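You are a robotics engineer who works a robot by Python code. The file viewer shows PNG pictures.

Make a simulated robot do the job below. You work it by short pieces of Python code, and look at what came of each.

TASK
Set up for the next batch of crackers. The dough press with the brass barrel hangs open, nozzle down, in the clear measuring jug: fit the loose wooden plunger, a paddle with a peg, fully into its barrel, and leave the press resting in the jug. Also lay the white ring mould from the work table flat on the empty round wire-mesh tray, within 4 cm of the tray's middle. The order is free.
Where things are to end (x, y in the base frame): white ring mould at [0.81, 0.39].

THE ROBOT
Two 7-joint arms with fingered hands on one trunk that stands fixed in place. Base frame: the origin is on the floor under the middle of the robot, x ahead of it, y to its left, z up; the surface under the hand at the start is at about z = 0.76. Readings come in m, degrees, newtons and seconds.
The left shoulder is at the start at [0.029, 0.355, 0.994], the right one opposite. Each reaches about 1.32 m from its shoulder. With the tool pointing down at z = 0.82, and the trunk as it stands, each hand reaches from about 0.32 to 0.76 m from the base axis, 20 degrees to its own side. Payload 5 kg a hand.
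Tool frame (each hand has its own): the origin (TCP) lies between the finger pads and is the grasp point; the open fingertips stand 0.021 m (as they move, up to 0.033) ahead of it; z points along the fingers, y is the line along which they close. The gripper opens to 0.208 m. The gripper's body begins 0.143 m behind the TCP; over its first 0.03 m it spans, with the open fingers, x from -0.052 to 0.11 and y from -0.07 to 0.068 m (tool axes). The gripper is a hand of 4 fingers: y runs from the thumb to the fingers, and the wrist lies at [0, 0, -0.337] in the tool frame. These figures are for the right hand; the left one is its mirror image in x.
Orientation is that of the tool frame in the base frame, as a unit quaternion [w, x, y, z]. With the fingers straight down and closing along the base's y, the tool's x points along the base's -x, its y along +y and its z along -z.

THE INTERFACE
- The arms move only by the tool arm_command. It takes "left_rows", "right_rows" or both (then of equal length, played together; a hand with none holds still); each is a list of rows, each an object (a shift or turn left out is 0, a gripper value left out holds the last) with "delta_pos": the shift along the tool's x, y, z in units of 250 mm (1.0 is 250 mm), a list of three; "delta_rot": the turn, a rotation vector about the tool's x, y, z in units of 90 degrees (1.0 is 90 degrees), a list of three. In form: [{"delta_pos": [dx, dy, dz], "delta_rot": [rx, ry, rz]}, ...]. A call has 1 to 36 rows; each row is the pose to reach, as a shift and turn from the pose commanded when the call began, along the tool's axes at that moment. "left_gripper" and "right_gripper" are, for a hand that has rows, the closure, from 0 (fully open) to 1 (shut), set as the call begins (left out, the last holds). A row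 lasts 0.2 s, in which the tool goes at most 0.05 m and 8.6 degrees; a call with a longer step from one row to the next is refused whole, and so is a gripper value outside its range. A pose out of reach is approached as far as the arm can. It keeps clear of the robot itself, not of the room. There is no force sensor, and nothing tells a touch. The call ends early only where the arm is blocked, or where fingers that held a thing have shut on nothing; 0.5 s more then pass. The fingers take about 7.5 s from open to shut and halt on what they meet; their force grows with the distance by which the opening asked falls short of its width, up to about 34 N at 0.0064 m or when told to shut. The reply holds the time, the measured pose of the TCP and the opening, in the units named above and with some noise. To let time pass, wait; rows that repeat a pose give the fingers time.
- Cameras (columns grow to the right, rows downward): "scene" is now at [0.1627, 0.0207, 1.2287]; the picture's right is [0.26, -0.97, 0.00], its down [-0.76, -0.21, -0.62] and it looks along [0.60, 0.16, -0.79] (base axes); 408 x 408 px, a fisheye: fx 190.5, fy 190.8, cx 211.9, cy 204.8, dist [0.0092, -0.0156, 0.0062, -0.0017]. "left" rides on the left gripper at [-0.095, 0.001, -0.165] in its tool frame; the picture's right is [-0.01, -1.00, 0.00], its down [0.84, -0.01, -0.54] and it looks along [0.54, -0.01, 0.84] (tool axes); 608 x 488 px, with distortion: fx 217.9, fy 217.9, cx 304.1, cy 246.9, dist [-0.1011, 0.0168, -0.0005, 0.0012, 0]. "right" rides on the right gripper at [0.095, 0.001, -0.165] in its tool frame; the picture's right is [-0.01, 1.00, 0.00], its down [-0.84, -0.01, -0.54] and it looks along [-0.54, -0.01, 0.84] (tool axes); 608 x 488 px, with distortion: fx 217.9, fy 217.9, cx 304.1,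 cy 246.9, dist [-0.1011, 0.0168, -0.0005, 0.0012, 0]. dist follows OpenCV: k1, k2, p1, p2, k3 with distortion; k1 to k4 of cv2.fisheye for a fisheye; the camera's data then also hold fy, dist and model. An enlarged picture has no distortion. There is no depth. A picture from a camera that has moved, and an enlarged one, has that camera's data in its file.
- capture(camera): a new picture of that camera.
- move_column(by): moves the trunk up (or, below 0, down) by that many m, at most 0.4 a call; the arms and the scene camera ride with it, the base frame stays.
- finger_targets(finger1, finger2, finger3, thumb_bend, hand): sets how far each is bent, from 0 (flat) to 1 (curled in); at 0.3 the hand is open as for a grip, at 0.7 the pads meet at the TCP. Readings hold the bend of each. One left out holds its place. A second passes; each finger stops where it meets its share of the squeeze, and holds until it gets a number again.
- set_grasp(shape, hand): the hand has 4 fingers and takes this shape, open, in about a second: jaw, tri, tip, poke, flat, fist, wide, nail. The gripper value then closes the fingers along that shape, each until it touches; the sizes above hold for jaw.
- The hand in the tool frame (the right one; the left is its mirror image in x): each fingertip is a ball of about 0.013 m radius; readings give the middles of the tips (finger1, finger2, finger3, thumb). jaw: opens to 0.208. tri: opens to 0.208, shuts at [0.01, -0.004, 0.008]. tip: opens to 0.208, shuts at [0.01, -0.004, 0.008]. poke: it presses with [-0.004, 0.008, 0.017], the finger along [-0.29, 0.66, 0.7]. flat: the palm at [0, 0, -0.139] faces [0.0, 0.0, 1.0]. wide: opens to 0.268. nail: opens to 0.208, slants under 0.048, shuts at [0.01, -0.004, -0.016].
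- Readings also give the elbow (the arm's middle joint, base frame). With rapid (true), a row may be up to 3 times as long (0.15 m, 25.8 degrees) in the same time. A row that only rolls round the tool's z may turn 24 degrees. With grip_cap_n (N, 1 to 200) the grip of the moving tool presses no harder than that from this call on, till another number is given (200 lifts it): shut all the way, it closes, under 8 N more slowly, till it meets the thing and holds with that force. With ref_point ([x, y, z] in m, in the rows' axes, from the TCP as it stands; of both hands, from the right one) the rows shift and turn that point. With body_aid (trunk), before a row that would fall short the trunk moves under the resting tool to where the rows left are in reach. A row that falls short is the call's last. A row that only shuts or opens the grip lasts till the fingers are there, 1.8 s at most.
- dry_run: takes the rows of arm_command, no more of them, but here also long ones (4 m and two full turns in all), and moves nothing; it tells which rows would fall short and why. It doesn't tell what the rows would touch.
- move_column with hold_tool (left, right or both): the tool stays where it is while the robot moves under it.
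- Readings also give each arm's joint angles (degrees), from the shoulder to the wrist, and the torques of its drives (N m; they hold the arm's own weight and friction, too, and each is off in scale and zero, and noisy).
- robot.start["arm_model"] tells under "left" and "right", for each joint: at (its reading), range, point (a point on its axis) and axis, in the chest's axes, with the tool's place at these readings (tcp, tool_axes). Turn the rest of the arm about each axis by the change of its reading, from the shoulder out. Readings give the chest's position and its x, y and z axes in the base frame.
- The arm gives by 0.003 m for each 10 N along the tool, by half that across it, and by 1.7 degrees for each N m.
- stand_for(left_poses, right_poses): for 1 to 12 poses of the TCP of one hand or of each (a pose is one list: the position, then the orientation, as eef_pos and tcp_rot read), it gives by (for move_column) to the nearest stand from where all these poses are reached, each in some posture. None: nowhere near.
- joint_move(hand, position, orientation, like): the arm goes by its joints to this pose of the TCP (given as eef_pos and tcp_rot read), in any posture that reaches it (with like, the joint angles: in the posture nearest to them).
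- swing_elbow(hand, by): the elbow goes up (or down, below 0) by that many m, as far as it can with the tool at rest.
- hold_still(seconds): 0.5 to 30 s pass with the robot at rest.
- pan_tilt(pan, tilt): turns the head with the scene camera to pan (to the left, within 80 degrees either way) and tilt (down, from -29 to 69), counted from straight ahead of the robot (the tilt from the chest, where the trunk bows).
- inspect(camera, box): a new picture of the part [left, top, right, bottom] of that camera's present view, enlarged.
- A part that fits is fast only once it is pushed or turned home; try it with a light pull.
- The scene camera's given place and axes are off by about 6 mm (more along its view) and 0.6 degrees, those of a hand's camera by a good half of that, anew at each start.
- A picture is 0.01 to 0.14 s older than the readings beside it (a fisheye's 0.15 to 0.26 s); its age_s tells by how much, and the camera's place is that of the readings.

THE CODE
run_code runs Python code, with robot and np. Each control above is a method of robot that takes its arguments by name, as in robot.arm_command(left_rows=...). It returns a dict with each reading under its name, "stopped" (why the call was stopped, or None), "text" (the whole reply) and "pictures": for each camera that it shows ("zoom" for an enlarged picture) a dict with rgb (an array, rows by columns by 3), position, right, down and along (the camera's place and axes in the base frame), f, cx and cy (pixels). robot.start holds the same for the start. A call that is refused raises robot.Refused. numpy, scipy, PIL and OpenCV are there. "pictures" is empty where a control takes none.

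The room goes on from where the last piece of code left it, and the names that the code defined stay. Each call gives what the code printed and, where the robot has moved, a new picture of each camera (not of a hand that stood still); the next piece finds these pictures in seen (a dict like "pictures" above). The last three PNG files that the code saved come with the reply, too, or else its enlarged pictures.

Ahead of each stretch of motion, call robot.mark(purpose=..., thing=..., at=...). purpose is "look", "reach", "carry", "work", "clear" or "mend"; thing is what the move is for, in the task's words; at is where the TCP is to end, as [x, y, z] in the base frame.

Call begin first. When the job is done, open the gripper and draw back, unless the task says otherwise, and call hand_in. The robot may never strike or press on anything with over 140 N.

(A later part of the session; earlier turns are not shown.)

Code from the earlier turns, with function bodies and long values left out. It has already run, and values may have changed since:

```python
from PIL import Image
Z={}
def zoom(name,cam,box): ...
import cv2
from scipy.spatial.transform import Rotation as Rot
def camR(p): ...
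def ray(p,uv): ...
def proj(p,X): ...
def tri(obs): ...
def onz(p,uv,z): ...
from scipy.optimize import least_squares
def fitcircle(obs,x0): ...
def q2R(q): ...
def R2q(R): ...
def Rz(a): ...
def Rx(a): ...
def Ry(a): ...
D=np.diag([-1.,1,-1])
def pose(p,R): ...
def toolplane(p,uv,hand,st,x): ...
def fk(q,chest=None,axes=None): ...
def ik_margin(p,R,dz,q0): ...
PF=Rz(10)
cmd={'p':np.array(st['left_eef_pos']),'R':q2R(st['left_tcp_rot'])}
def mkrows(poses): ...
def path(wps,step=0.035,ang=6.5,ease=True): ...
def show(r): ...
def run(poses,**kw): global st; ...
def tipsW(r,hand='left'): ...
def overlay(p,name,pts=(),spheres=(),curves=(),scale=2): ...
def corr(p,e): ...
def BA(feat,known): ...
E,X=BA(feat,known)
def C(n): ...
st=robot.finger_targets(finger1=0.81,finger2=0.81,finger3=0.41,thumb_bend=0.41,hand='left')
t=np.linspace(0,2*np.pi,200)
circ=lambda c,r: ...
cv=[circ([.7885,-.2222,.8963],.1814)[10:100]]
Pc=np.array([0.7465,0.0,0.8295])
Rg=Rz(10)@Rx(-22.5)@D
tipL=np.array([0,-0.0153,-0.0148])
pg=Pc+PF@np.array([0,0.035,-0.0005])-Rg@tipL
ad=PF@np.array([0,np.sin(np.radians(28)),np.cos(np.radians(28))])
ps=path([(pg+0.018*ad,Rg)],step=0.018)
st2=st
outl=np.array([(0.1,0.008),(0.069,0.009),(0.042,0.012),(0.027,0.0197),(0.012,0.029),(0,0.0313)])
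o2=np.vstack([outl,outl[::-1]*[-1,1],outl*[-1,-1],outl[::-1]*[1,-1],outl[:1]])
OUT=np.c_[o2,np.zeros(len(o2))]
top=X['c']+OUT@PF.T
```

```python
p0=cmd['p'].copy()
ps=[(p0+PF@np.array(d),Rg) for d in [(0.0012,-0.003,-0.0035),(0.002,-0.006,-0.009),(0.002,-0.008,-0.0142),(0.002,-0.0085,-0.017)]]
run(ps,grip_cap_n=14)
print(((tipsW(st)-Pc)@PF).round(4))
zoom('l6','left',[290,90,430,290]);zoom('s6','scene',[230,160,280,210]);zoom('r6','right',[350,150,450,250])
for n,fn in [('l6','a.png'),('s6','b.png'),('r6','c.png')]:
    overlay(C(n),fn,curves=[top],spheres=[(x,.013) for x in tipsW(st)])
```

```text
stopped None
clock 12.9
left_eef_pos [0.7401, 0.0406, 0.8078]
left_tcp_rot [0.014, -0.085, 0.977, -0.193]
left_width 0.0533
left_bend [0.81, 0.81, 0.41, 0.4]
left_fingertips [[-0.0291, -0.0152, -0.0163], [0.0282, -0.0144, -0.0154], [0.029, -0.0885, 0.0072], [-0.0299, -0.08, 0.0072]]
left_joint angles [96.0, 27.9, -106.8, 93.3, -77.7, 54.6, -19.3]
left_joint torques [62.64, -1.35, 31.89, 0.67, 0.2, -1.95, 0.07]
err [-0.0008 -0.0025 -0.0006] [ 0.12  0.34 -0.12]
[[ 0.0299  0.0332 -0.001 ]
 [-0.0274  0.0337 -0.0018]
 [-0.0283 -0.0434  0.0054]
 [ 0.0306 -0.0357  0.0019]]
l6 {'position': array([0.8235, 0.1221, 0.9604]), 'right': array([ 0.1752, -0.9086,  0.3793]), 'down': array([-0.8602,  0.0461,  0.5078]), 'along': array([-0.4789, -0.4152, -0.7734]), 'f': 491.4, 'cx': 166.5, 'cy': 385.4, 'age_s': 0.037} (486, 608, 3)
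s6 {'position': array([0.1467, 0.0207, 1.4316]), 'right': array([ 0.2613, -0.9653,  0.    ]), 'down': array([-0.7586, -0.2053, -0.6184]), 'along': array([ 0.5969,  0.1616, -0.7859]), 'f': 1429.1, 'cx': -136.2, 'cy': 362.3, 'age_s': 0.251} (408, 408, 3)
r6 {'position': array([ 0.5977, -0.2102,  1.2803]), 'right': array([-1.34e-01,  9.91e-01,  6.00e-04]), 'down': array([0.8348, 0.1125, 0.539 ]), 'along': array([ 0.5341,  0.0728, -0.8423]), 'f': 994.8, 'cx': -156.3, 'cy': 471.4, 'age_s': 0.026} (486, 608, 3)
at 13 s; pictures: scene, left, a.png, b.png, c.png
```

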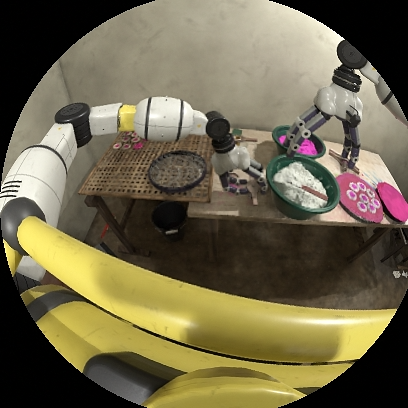

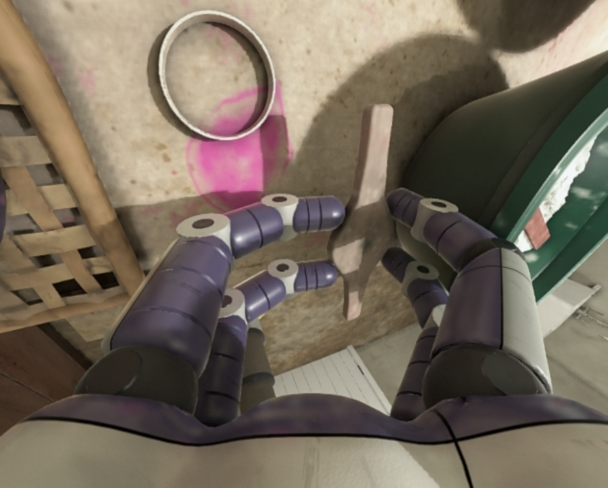

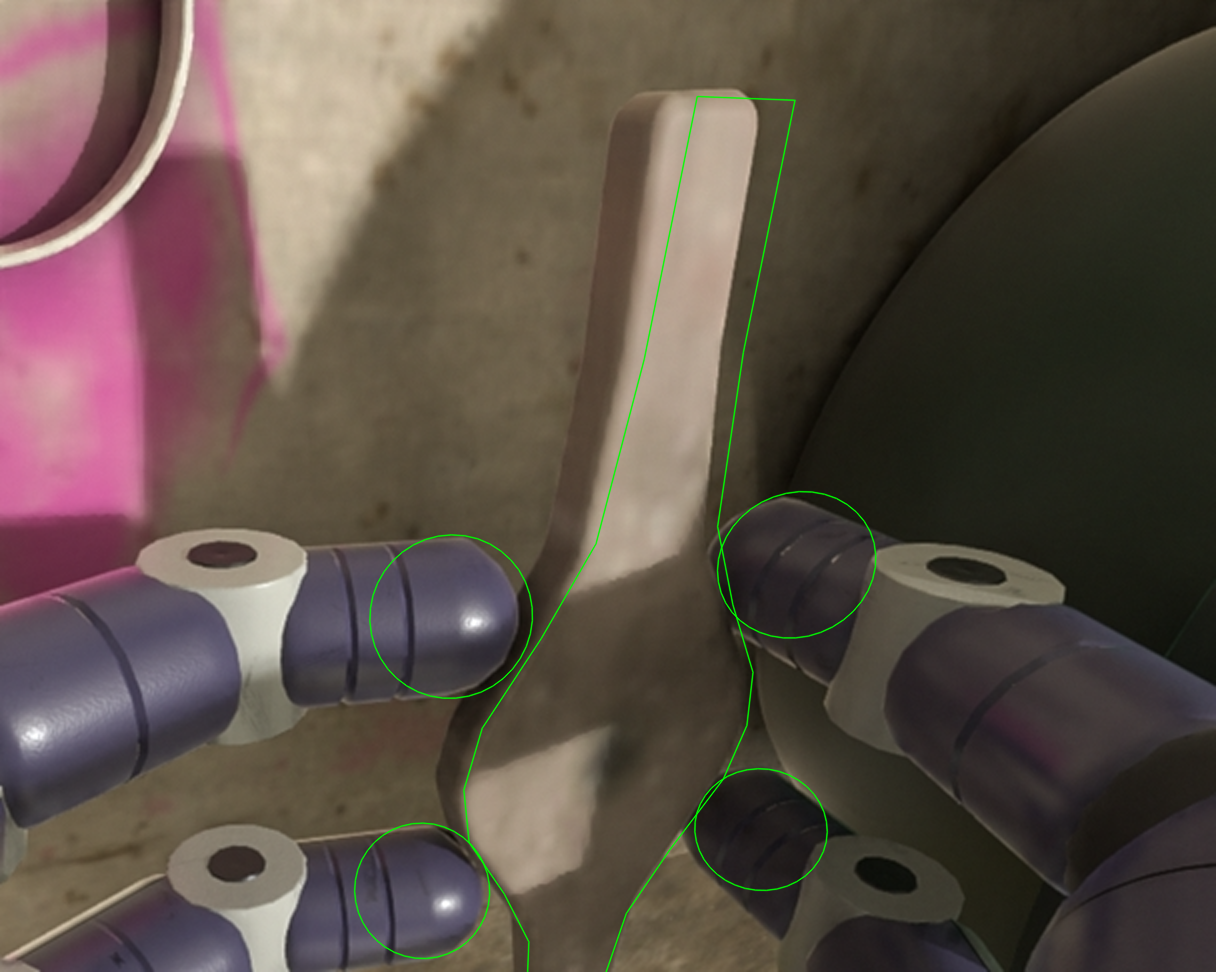

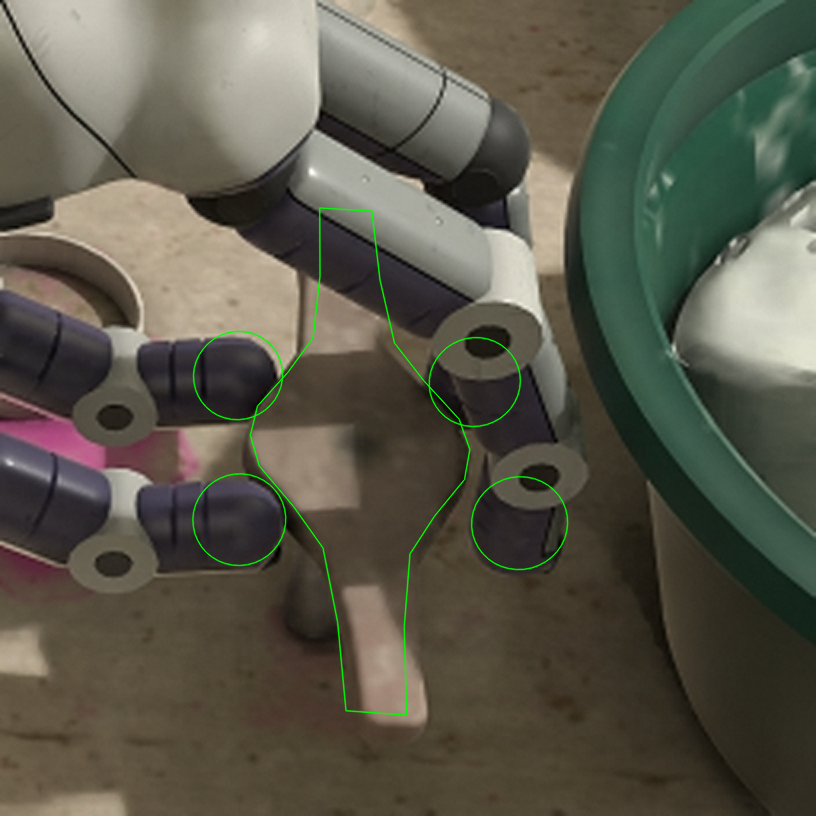

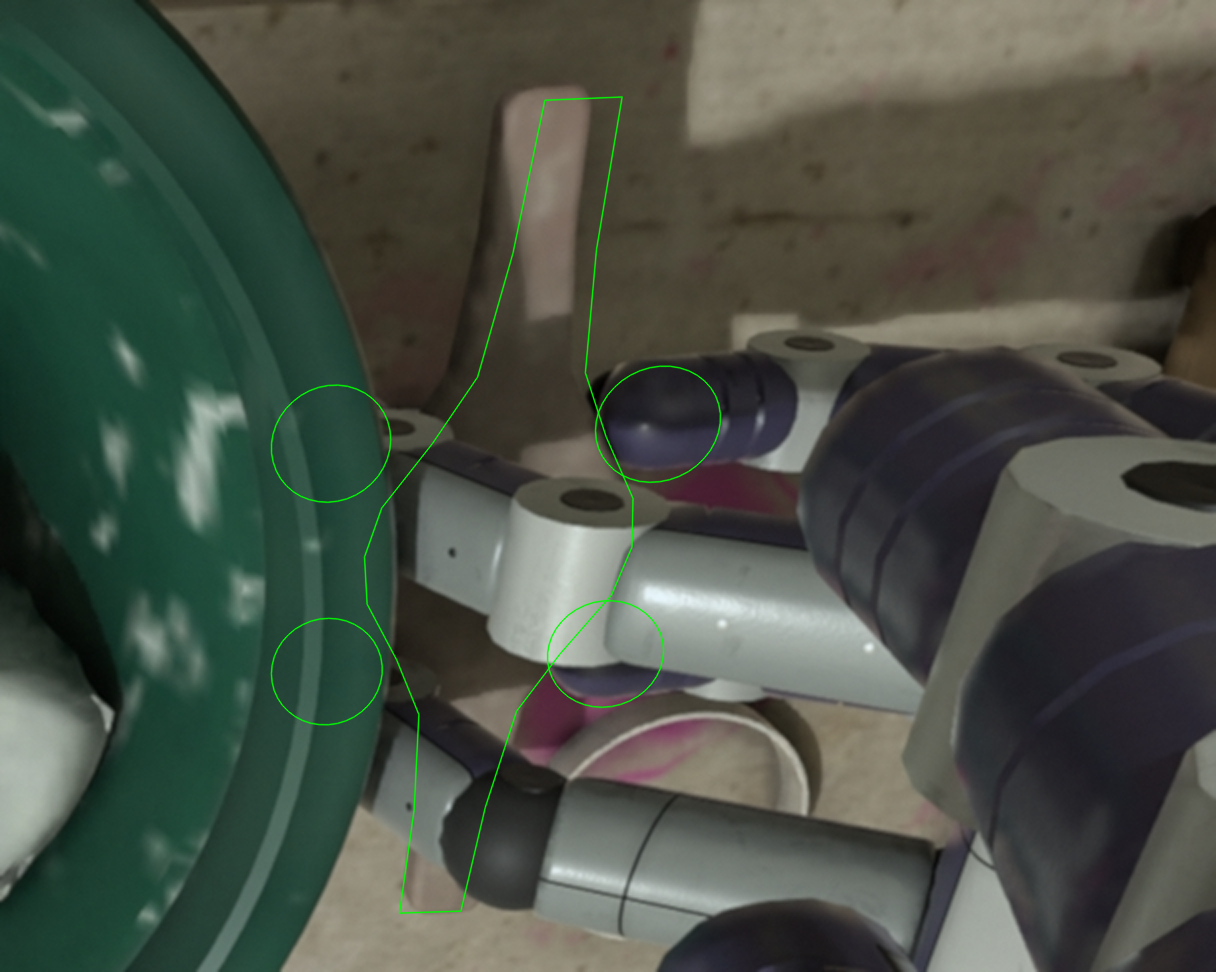

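```python
st=robot.finger_targets(finger1=0.82,finger2=0.82,finger3=0.49,thumb_bend=0.49,hand='left');show(st)
print(((tipsW(st)-Pc)@PF).round(4))
print(robot.dry_run(left_rows=[{'delta_pos':[0,0,0]}])['text'])
zoom('l7','left',[290,90,430,290]);zoom('s7','scene',[230,160,280,210]);zoom('r7','right',[350,150,450,250])
for n,fn in [('l7','a.png'),('s7','b.png'),('r7','c.png')]:
    overlay(C(n),fn,curves=[top],spheres=[(x,.013) for x in tipsW(st)])
```

```text
stopped None
clock 14.2
left_eef_pos [0.7397, 0.0426, 0.8087]
left_tcp_rot [0.015, -0.085, 0.977, -0.194]
left_width 0.0461
left_bend [0.82, 0.82, 0.46, 0.36]
left_fingertips [[-0.0286, -0.0155, -0.0189], [0.0287, -0.0156, -0.0186], [0.0287, -0.0757, 0.009], [-0.0295, -0.0703, 0.009]]
left_joint angles [96.0, 28.0, -106.7, 93.4, -77.7, 54.5, -19.3]
left_joint torques [62.62, -1.27, 31.57, 0.03, 0.23, -1.7, 0.05]
[[ 0.0294  0.036   0.0025]
 [-0.0279  0.0359  0.0025]
 [-0.028  -0.0302 -0.0001]
 [ 0.0302 -0.0253 -0.0024]]
every row is in reach
left fingertips at the last pose, as now bent (base frame): [[0.77, 0.04, 0.832], [0.712, 0.03, 0.832], [0.724, -0.036, 0.829], [0.781, -0.02, 0.827]]
l7 {'position': array([0.8239, 0.1213, 0.9626]), 'right': array([ 0.1741, -0.908 ,  0.381 ]), 'down': array([-0.8612,  0.0473,  0.5062]), 'along': array([-0.4776, -0.4163, -0.7737]), 'f': 491.4, 'cx': 166.5, 'cy': 385.4, 'age_s': 0.036} (486, 608, 3)
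s7 {'position': array([0.1465, 0.0207, 1.4316]), 'right': array([ 0.2613, -0.9652,  0.    ]), 'down': array([-0.7585, -0.2054, -0.6185]), 'along': array([ 0.597 ,  0.1616, -0.7858]), 'f': 1429.1, 'cx': -136.2, 'cy': 362.3, 'age_s': 0.251} (408, 408, 3)
r7 {'position': array([ 0.5976, -0.2103,  1.2804]), 'right': array([-1.34e-01,  9.91e-01,  7.00e-04]), 'down': array([0.8348, 0.1124, 0.539 ]), 'along': array([ 0.5341,  0.0729, -0.8423]), 'f': 994.8, 'cx': -156.3, 'cy': 471.4, 'age_s': 0.025} (486, 608, 3)
at 14 s; pictures: scene, left, a.png, b.png, c.png
```

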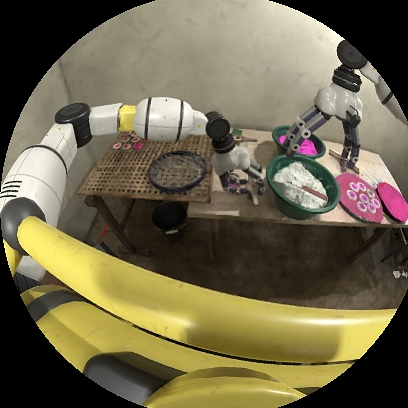

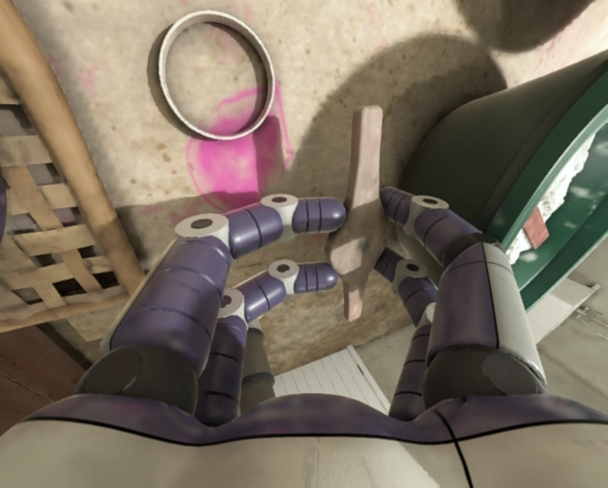

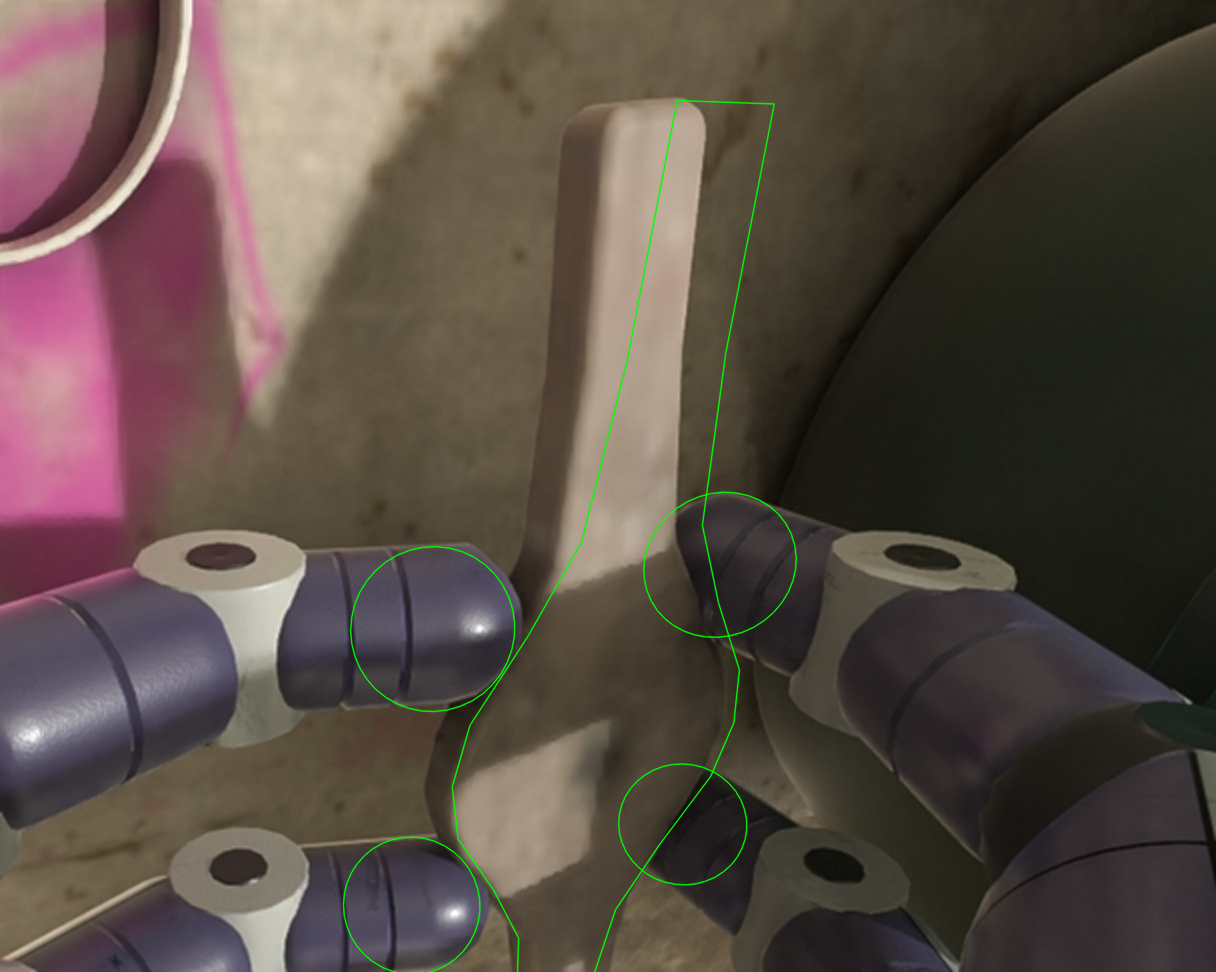

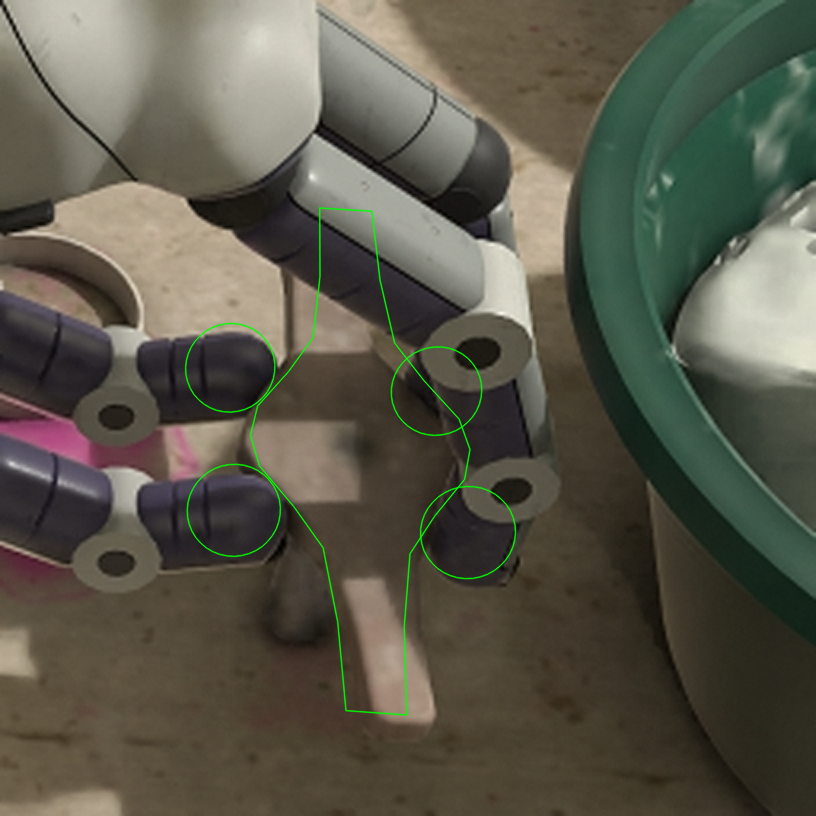

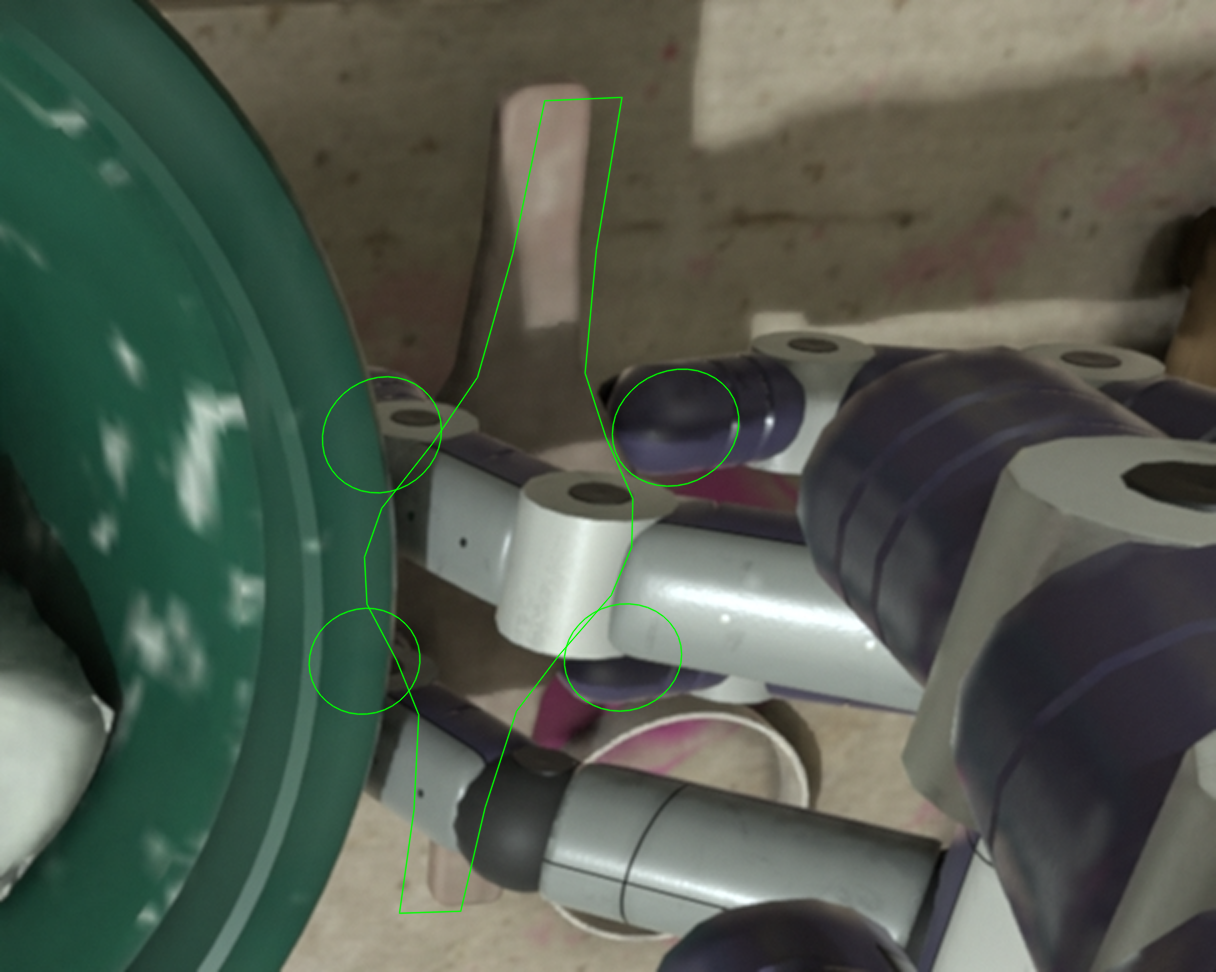

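```python
robot.mark(purpose='carry',thing='wooden plunger',at=[0.955,0.11,0.905])
p0=cmd['p'].copy()
ps=[(p0+PF@np.array(d),Rg) for d in [(0,0.001,0.004),(0,0.005,0.012),(0,0.013,0.025),(0,0.024,0.043),(0,0.036,0.063),(0,0.046,0.082),(0,0.052,0.096)]]
run(ps);st3=st
zoom('l8','left',[260,90,440,330]);zoom('s8','scene',[215,145,270,200]);zoom('r8','right',[360,150,480,270])
```

```text
stopped None
clock 16.0
left_eef_pos [0.7307, 0.0931, 0.9048]
left_tcp_rot [0.015, -0.085, 0.977, -0.194]
left_width 0.046
left_bend [0.82, 0.82, 0.46, 0.34]
left_fingertips [[-0.0286, -0.0155, -0.0189], [0.0287, -0.0156, -0.0186], [0.0295, -0.0747, 0.0088], [-0.0295, -0.0703, 0.009]]
left_joint angles [101.9, 34.3, -103.8, 97.6, -73.0, 60.8, -21.2]
left_joint torques [60.79, -1.81, 33.14, -0.56, 0.41, -2.12, -0.02]
err [-0.0012 -0.0012  0.0004] [ 0.02  0.22 -0.1 ]
l8 {'position': array([0.8136, 0.173 , 1.0555]), 'right': array([ 0.1759, -0.9076,  0.3812]), 'down': array([-0.8619,  0.0453,  0.5052]), 'along': array([-0.4757, -0.4174, -0.7743]), 'f': 408.2, 'cx': 208.7, 'cy': 321.7, 'age_s': 0.035} (486, 608, 3)
s8 {'position': array([0.1467, 0.0206, 1.4315]), 'right': array([ 2.613e-01, -9.653e-01, -1.000e-04]), 'down': array([-0.7586, -0.2053, -0.6184]), 'along': array([ 0.5969,  0.1616, -0.7859]), 'f': 1317.8, 'cx': -21.3, 'cy': 440.9, 'age_s': 0.25} (408, 408, 3)
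r8 {'position': array([ 0.5977, -0.2104,  1.2802]), 'right': array([-0.134 ,  0.991 ,  0.0011]), 'down': array([0.8348, 0.1122, 0.5389]), 'along': array([ 0.534 ,  0.0732, -0.8423]), 'f': 814.0, 'cx': -158.5, 'cy': 393.6, 'age_s': 0.024} (486, 608, 3)
at 16 s; pictures: scene, left, 072_zoom.png, 073_zoom.png, 074_zoom.png
```

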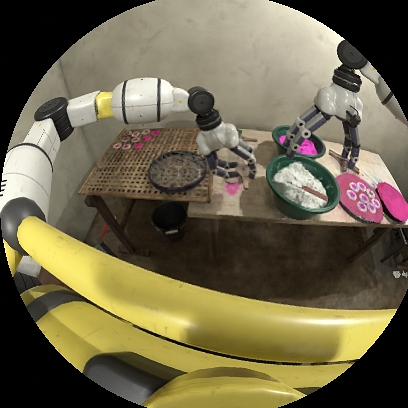

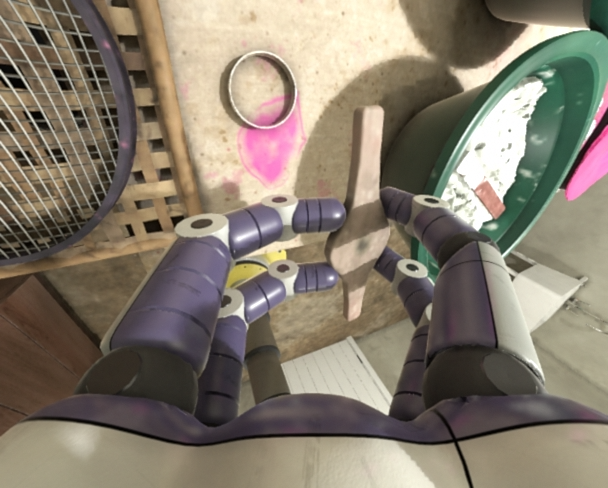

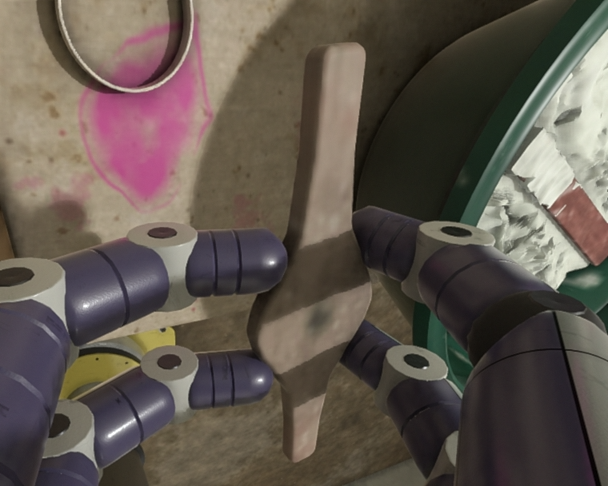

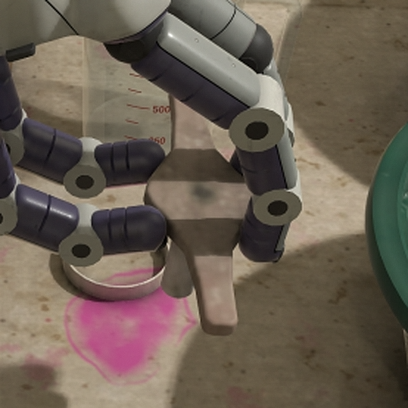

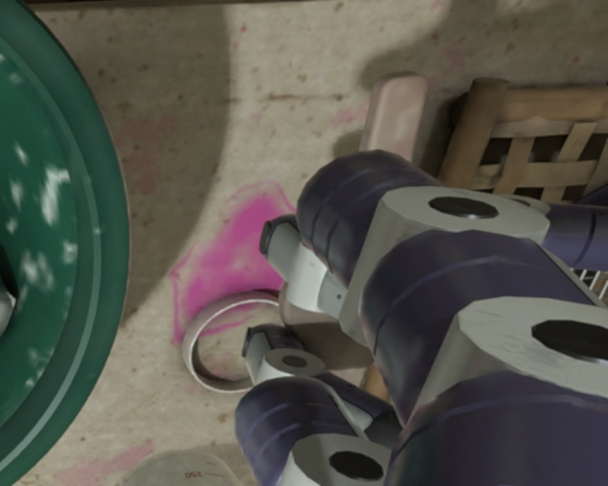

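```python
MP={'c':[0,0,0],'far':[.1015,0,-.0015],'near':[-.1015,0,-.0015],'foot':[0,0,-.0762]}
def fitpose(obs,p0,R0):
    def f(x):
        R=Rot.from_rotvec(x[3:]).as_matrix()@R0;r=[]
        for p,k,uv in obs:
            o,d=ray(p,uv);v=p0+x[:3]+R@np.array(MP[k])-o;r.append((v-d*(v@d))*1000)
        return np.concatenate(r)
    o=least_squares(f,np.zeros(6));print('res mm',np.linalg.norm(o.fun.reshape(-1,3),axis=1).round(1))
    return p0+o.x[:3],Rot.from_rotvec(o.x[3:]).as_matrix()@R0
obs=[(C('l8'),'c',(317,320)),(C('l8'),'far',(346,42)),(C('l8'),'near',(303,460)),(C('s8'),'c',(201,191)),(C('s8'),'near',(221,325)),(C('s8'),'foot',(178,286)),(C('r8'),'near',(407,74))]
pp,RR=fitpose(obs,np.array([.737,.05,.93]),Rz(14))
print(pp.round(4),Rot.from_matrix(RR).as_euler('ZYX',degrees=True).round(1))
Rt=q2R(st3['left_tcp_rot']);pt=np.array(st3['left_eef_pos'])
Hp=Rt.T@(pp-pt);HR=Rt.T@RR;print(Hp)
# press
eL=tri([(C('s_pr'),(32,131)),(C('s2_pr'),(46,184)),(C('l0'),(250,177))]);eR=tri([(C('s_pr'),(376,145)),(C('s2_pr'),(361,199)),(C('r_pr'),(73,241))])
print(eL,eR,np.degrees(np.arctan2(*(eL[0]-eR[0])[[1,0]])))
print('nozzle',tri([(C('s_pr'),(188.5,253)),(C('s2_pr'),(192,279)),(C('r_pr'),(282,105)),(C('l_pr'),(120,345))]))
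```

```text
res mm [0.4 0.9 1.2 0.5 0.9 0.1 0.5]
[0.7343 0.0527 0.9292] [15.3 -0.2  3.5]
[ 0.00352382 -0.04663438 -0.00715042]
(array([0.974 , 0.2159, 0.913 ]), [0.0004, 0.0004, 0.0001]) (array([1.0114, 0.0178, 0.9116]), [0.0004, 0.0003, 0.0002]) 100.69123568135583
nozzle (array([0.9924, 0.1175, 0.8457]), [0.0007, 0.0012, 0.0019, 0.0034])
at 16 s; pictures: none, as the robot has not moved
```

```python
def toolfor(p,R):
    Rt=R@HR.T; return np.array(p)-Rt@Hp,Rt
Bar=X['bar'].copy()
wps=[toolfor([.775,.078,.985],Rz(40)@Rx(2.5)),toolfor([.89,.105,1.025],Rz(78)@Rx(1)),toolfor([.975,.116,1.022],Rz(98)),toolfor(Bar+[0,0,.0762+.013],Rz(100.7))]
ps=path(wps,step=0.028,ang=6.3)
print(len(ps));d=robot.dry_run(left_rows=mkrows(ps));print(d['text'])
if d['text'].startswith('every row'):
    robot.mark(purpose='carry',thing='wooden plunger',at=toolfor(Bar+[0,0,.02],Rz(100.7))[0].round(3).tolist())
    run(ps);st4=st
    zoom('l9','left',[260,90,440,330]);zoom('s9','scene',[214,108,260,154]);zoom('r9','right',[375,285,445,355])
```

```text
18
every row is in reach
left fingertips at the last pose, as now bent (base frame): [[0.957, 0.146, 0.999], [0.963, 0.088, 0.999], [1.028, 0.094, 1.0], [1.018, 0.153, 0.998]]
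stopped None
clock 20.1
left_eef_pos [0.9528, 0.116, 0.9758]
left_tcp_rot [-0.165, 0.72, -0.657, 0.151]
left_width 0.0461
left_bend [0.82, 0.82, 0.46, 0.34]
left_fingertips [[-0.0286, -0.0155, -0.0189], [0.0287, -0.0156, -0.0186], [0.0295, -0.0747, 0.0088], [-0.0295, -0.0703, 0.009]]
left_joint angles [110.9, 14.3, -114.8, 73.3, -88.2, 65.5, 64.5]
left_joint torques [70.14, 0.27, 27.27, -9.9, -2.66, -1.0, -0.09]
err [-0.0021 -0.0018  0.0002] [ 0.07  0.11 -0.1 ]
l9 {'position': array([0.8739, 0.2054, 1.1235]), 'right': array([0.8956, 0.0955, 0.4344]), 'down': array([-0.1475, -0.8576,  0.4927]), 'along': array([ 0.4197, -0.5054, -0.754 ]), 'f': 408.2, 'cx': 208.7, 'cy': 321.7, 'age_s': 0.033} (486, 608, 3)
s9 {'position': array([0.1463, 0.0206, 1.4313]), 'right': array([ 0.2613, -0.9652,  0.    ]), 'down': array([-0.7584, -0.2054, -0.6187]), 'along': array([ 0.5972,  0.1616, -0.7857]), 'f': 1380.5, 'cx': 0.8, 'cy': 784.4, 'age_s': 0.248} (408, 408, 3)
r9 {'position': array([ 0.5974, -0.2103,  1.2806]), 'right': array([-1.34e-01,  9.91e-01,  6.00e-04]), 'down': array([0.8346, 0.1125, 0.5393]), 'along': array([ 0.5344,  0.0729, -0.8421]), 'f': 1372.5, 'cx': -396.4, 'cy': -243.3, 'age_s': 0.055} (486, 608, 3)
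at 20 s; pictures: scene, left, 078_zoom.png, 079_zoom.png, 080_zoom.png
```

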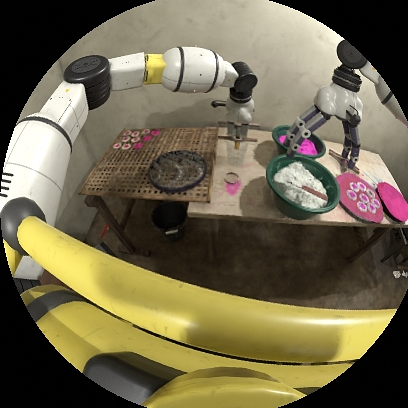

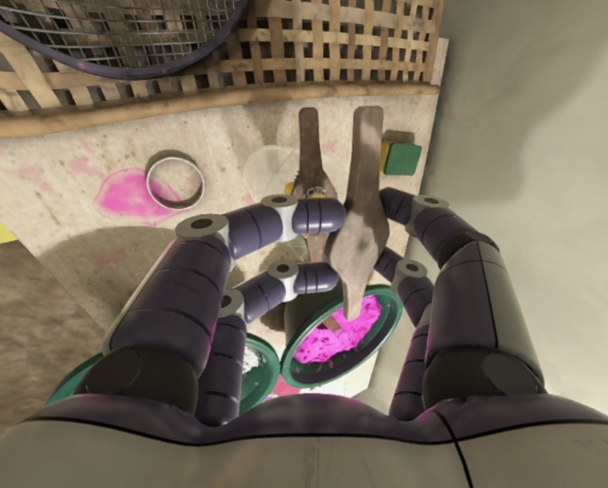

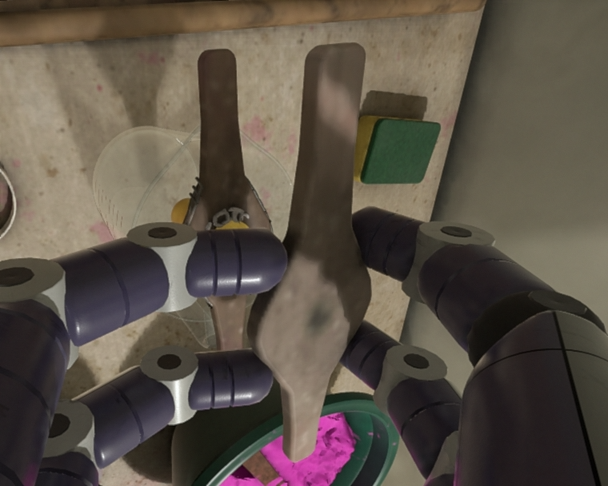

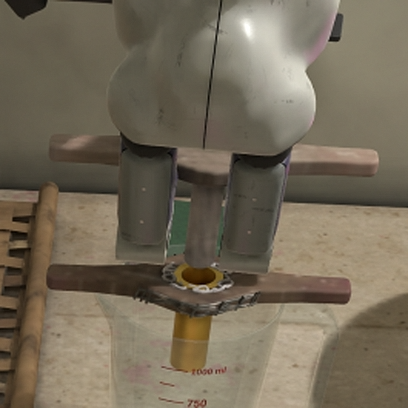

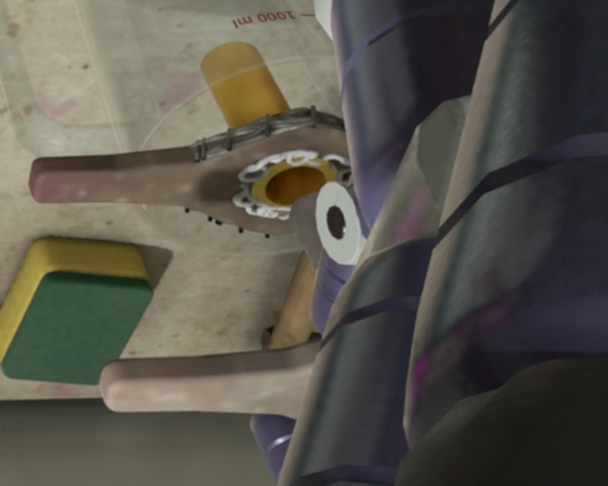

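```python
def crop(p,box,sc):
    x0,y0,x1,y1=box;q=dict(p);q['rgb']=cv2.resize(p['rgb'][y0:y1,x0:x1],None,fx=sc,fy=sc,interpolation=cv2.INTER_CUBIC)
    q['f']=p['f']*sc;q['cx']=(p['cx']-x0+0.5)*sc-0.5;q['cy']=(p['cy']-y0+0.5)*sc-0.5;return q
zoom('s9z','scene',[226,122,248,144]);zoom('r9z','right',[398,302,422,326])
Z['s9c']=crop(Z['s9z'],(0,0,408,408),2);Z['r9c']=crop(Z['r9z'],(0,0,608,486),2)
Image.fromarray(Z['s9c']['rgb']).save('a.png');Image.fromarray(Z['r9c']['rgb']).save('b.png')
def plunger(r):
    Rt=q2R(r['left_tcp_rot']);return np.array(r['left_eef_pos'])+Rt@Hp,Rt@HR
pp,RR=plunger(st4);print(pp,pp+RR@MP['foot'],Bar)
```

```text
s9z {'position': array([0.1463, 0.0206, 1.4313]), 'right': array([ 0.2613, -0.9652,  0.    ]), 'down': array([-0.7584, -0.2054, -0.6187]), 'along': array([ 0.5972,  0.1616, -0.7857]), 'f': 1522.0, 'cx': -9.9, 'cy': 812.2, 'age_s': 0.248} (408, 408, 3)
r9z {'position': array([ 0.5974, -0.2103,  1.2806]), 'right': array([-1.34e-01,  9.91e-01,  6.00e-04]), 'down': array([0.8346, 0.1125, 0.5393]), 'along': array([ 0.5344,  0.0729, -0.8421]), 'f': 2911.1, 'cx': -1159.8, 'cy': -686.2, 'age_s': 0.055} (486, 608, 3)
[0.99180935 0.11604967 1.00256899] [0.99166315 0.11614912 0.9263692 ] [0.99384207 0.11799817 0.91320648]
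at 20 s; pictures: a.png, b.png
```

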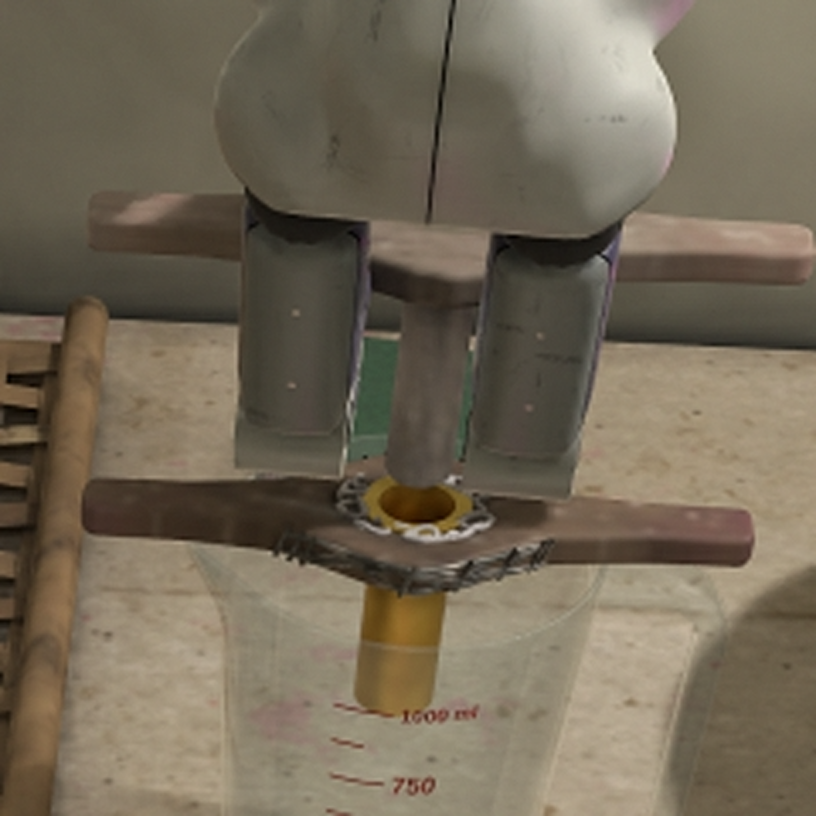

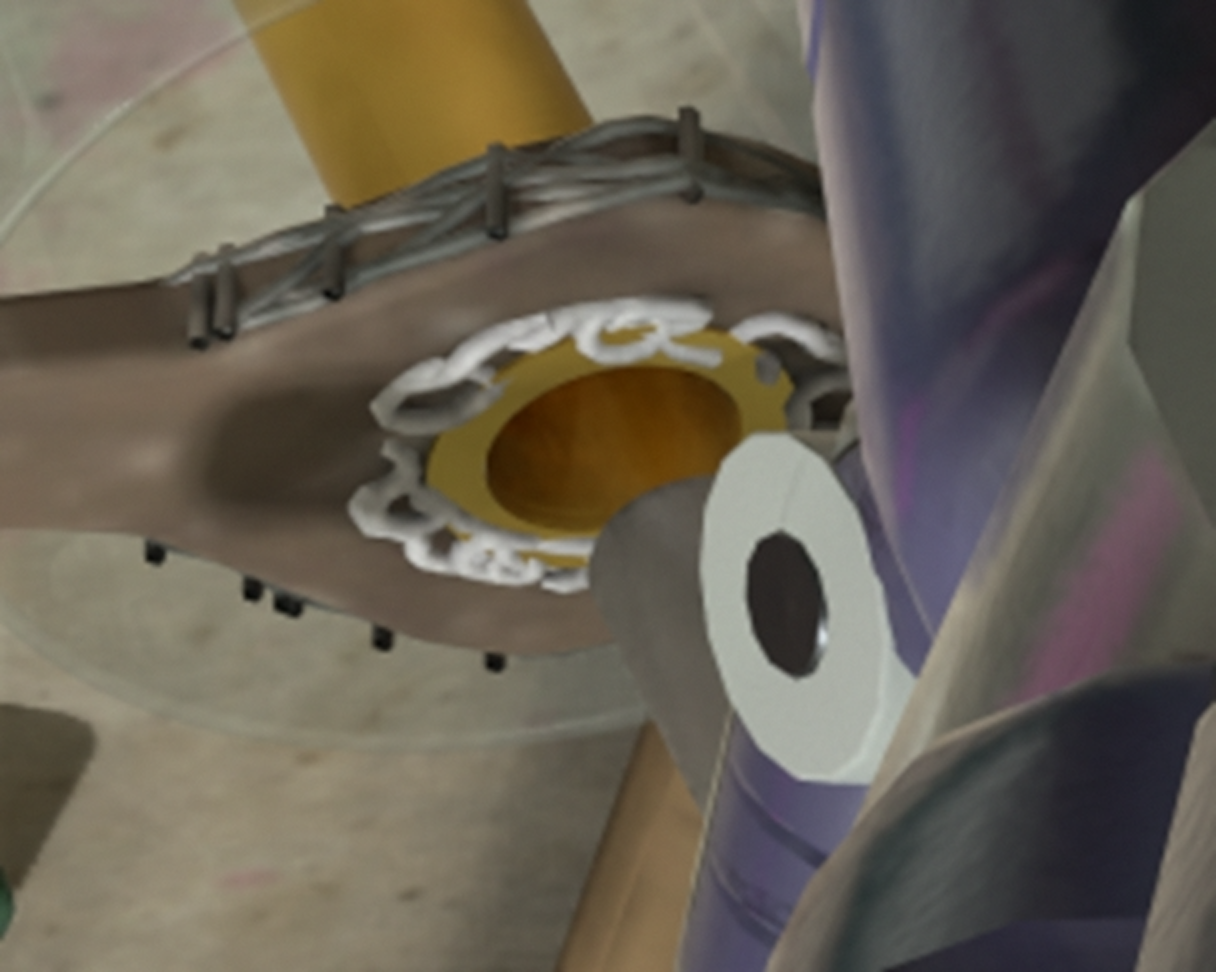

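```python
cs,cr=C('s9c'),C('r9c')
br=[(487,465),(510,415),(560,381),(650,365),(715,381),(742,420),(505,505),(570,530)]
def circ_z(p,pts,z):
    P=np.array([ (lambda o,d:o+d*(z-o[2])/d[2])(*ray(p,q)) for q in pts])
    o=least_squares(lambda x:np.hypot(P[:,0]-x[0],P[:,1]-x[1])-x[2],[*P[:,:2].mean(0),.01]);return o.x
b_r=circ_z(cr,br,Bar[2]);b_s=onz(cs,(418,506),Bar[2]);print(b_r,b_s)
# shift each camera so that it sees the bore at Bar
cr['position']=cr['position']+np.r_[Bar[:2]-b_r[:2],0];cs['position']=cs['position']+Bar-b_s
def cylfit(sil,end,tilt_sig=0.015):
    def f(x):
        F=x[:3];a=np.array([x[3],x[4],1]);a/=np.linalg.norm(a);r=[x[3]/tilt_sig*.2,x[4]/tilt_sig*.2]
        for p,uv in sil:
            o,d=ray(p,uv);n=np.cross(d,a);n/=np.linalg.norm(n);r.append((abs((F-o)@n)-x[5])*1000)
        for p,uv in end:
            o,d=ray(p,uv);Q=o+d*((F-o)@a)/(d@a);r.append((np.linalg.norm(Q-F)-(x[5]-0.0005))*600)
        return r
    o=least_squares(f,[*(pp+RR@MP['foot']),0,0,.0103]);print(np.round(o.fun,2));return o.x
x=cylfit([(cr,q) for q in [(593,595),(620,652),(650,715),(700,815)]]+[(cs,q) for q in [(402,310),(394,380),(386,455),(472,315),(464,385),(454,465)]],[(cr,q) for q in [(597,540),(630,502),(680,480)]]+[(cs,(418,487))])
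print(x.round(4),'foot-bar',(x[:3]-Bar).round(4))
print('right end',tri([(cs,(812,237)),(dict(C('r9'),position=cr['position']),(110,396))]),pp+RR@MP['near'])
```

```text
[0.99439289 0.11712525 0.01153848] [0.9921 0.117  0.9132]
[ 0.16  0.07 -0.16 -0.02  0.12  0.15 -0.08  0.05  0.03 -0.19  0.05  0.09
 -0.21  0.1   0.17 -0.12]
[0.991  0.1188 0.9267 0.0117 0.0049 0.0102] foot-bar [-0.0028  0.0008  0.0135]
right end (array([1.0102, 0.0194, 1.0016]), [0.0004, 0.0004]) [1.01047374 0.01628311 1.00090297]
at 20 s; pictures: none, as the robot has not moved
```

```python
p0=cmd['p'].copy();Ri=cmd['R'].copy()
robot.mark(purpose='work',thing='wooden plunger into the barrel',at=(p0+[.003,-.001,-.068]).round(3).tolist())
run([(p0+d,Ri) for d in np.array([(.0018,-.0005,-.004),(.0027,-.0008,-.008),(.0027,-.0008,-.0105)])])
def look(tag):
    zoom('s'+tag+'z','scene',[226,122,248,144]);zoom('r'+tag+'z','right',[398,302,422,326])
    Z['s'+tag]=crop(Z['s'+tag+'z'],(0,0,408,408),2);Z['r'+tag]=crop(Z['r'+tag+'z'],(0,0,608,486),2)
    Image.fromarray(Z['s'+tag]['rgb']).save('a.png');Image.fromarray(Z['r'+tag]['rgb']).save('b.png')
look('10')
```

```text
stopped None
clock 21.1
left_eef_pos [0.958, 0.1149, 0.9653]
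left_tcp_rot [-0.164, 0.72, -0.657, 0.152]
left_width 0.0461
left_bend [0.82, 0.82, 0.46, 0.34]
left_fingertips [[-0.0286, -0.0155, -0.0189], [0.0287, -0.0156, -0.0186], [0.0295, -0.0747, 0.0088], [-0.0295, -0.0703, 0.009]]
left_joint angles [110.5, 13.9, -115.9, 72.9, -88.0, 64.3, 64.6]
left_joint torques [70.62, 0.96, 26.28, -8.74, -2.65, -0.88, 0.04]
err [ 0.0004 -0.0021  0.0002] [-0.08  0.1  -0.14]
s10z {'position': array([0.1465, 0.0205, 1.4319]), 'right': array([ 2.613e-01, -9.652e-01, -1.000e-04]), 'down': array([-0.7585, -0.2053, -0.6185]), 'along': array([ 0.597 ,  0.1617, -0.7858]), 'f': 1522.0, 'cx': -9.9, 'cy': 812.2, 'age_s': 0.247} (408, 408, 3)
r10z {'position': array([ 0.5977, -0.2103,  1.2804]), 'right': array([-1.341e-01,  9.909e-01,  7.000e-04]), 'down': array([0.8348, 0.1126, 0.5389]), 'along': array([ 0.5339,  0.0729, -0.8424]), 'f': 2911.1, 'cx': -1159.8, 'cy': -686.2, 'age_s': 0.055} (486, 608, 3)
at 21 s; pictures: scene, left, a.png, b.png
```

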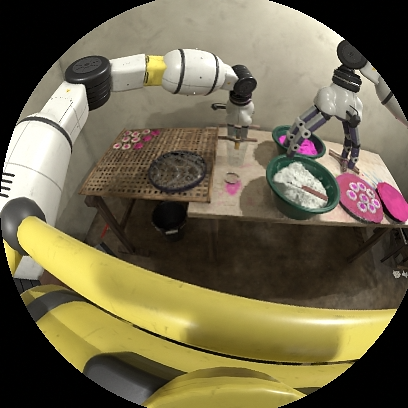

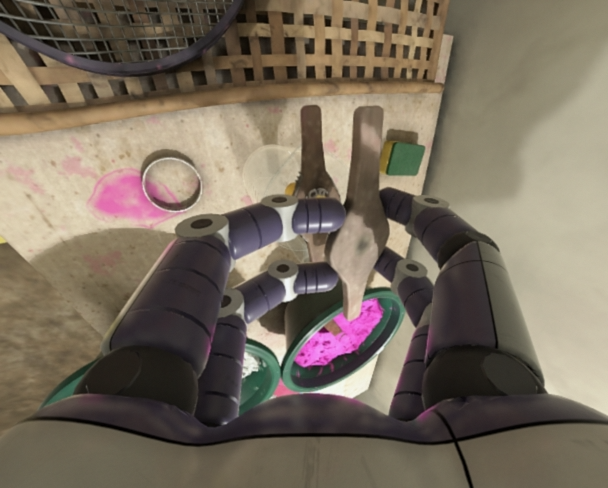

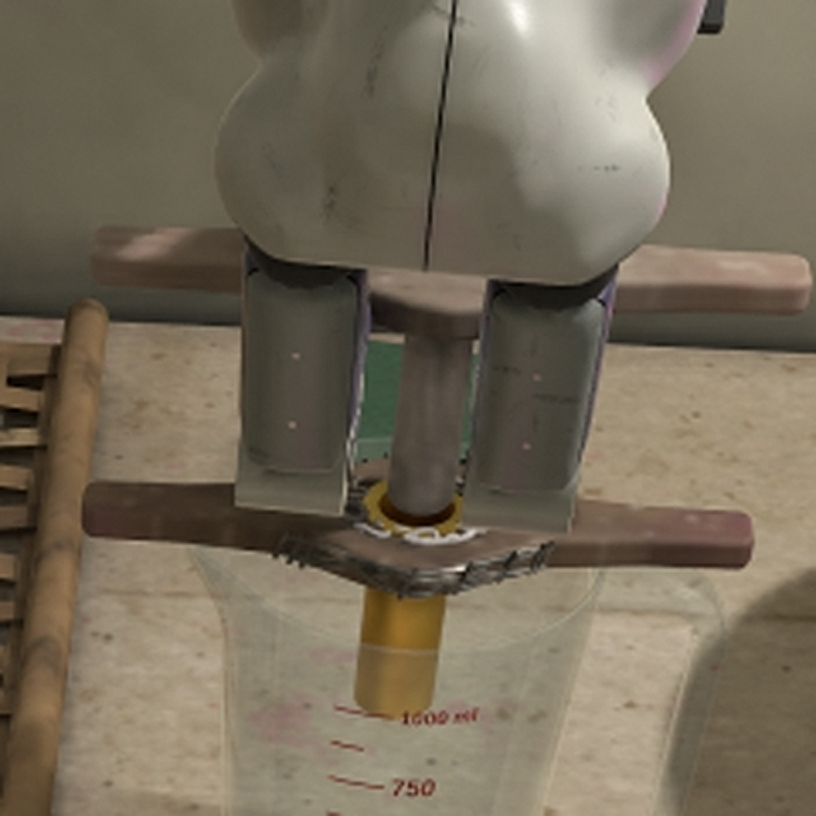

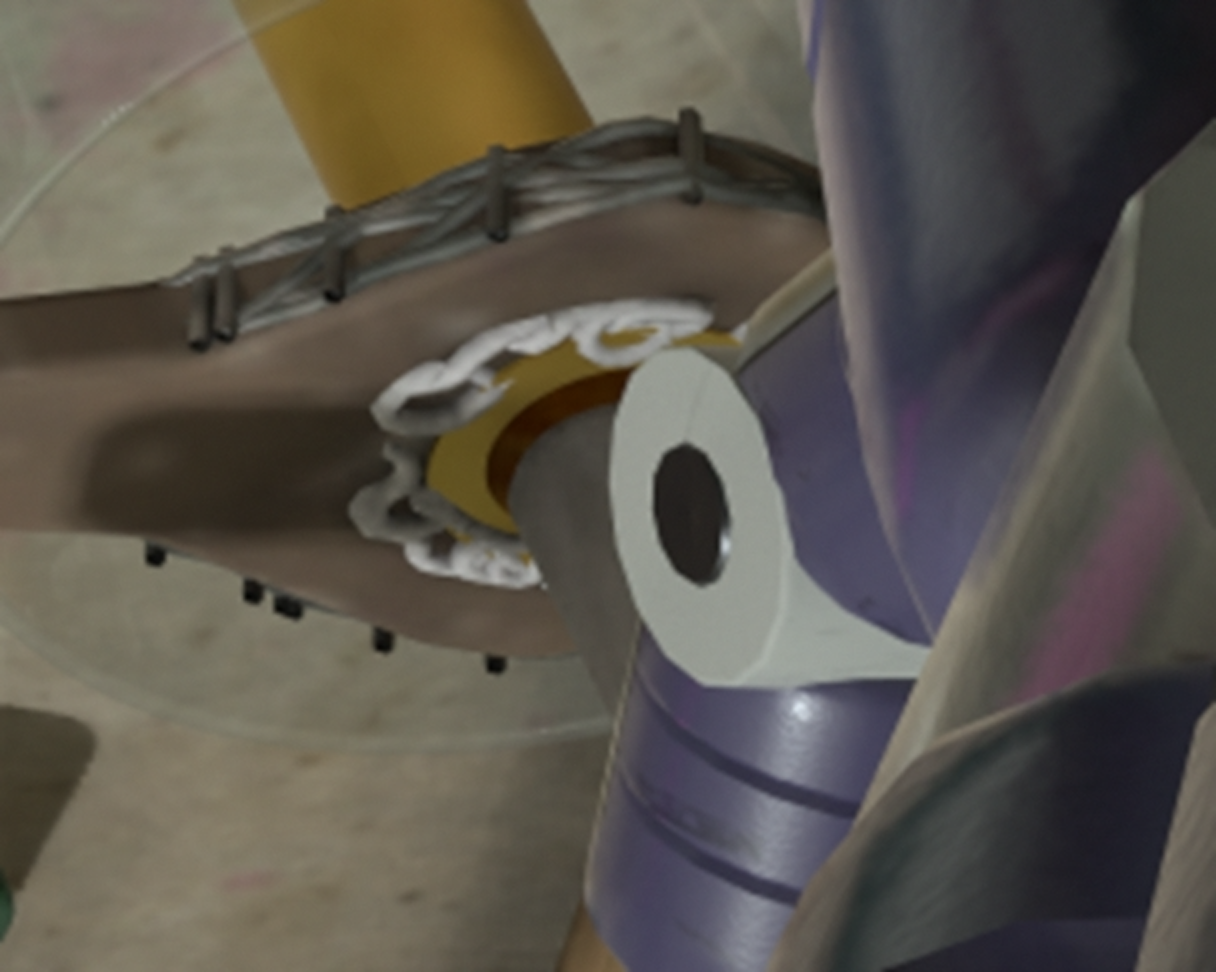

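```python
sh_r=np.array([0.5,2.5]);sh_s=np.array([0,2.5])
x=cylfit([(cr,np.array(q)-sh_r) for q in [(512,515),(545,588),(578,655),(605,710)]]+[(cs,np.array(q)-sh_s) for q in [(404,342),(396,415),(388,490),(473,346),(465,420),(455,497)]],[(cr,np.array(q)-sh_r) for q in [(516,468),(548,430),(600,406)]]+[(cs,np.array((420,517))-sh_s)])
print(x.round(4),'foot-bar',(x[:3]-Bar).round(4))
```

```text
[ 0.17  0.11 -0.23  0.05  0.09  0.12 -0.05  0.03  0.06 -0.23  0.12 -0.
 -0.09  0.22  0.37 -0.43]
[0.9947 0.1176 0.9152 0.0128 0.0082 0.0101] foot-bar [ 0.0009 -0.0004  0.002 ]
at 21 s; pictures: none, as the robot has not moved
```

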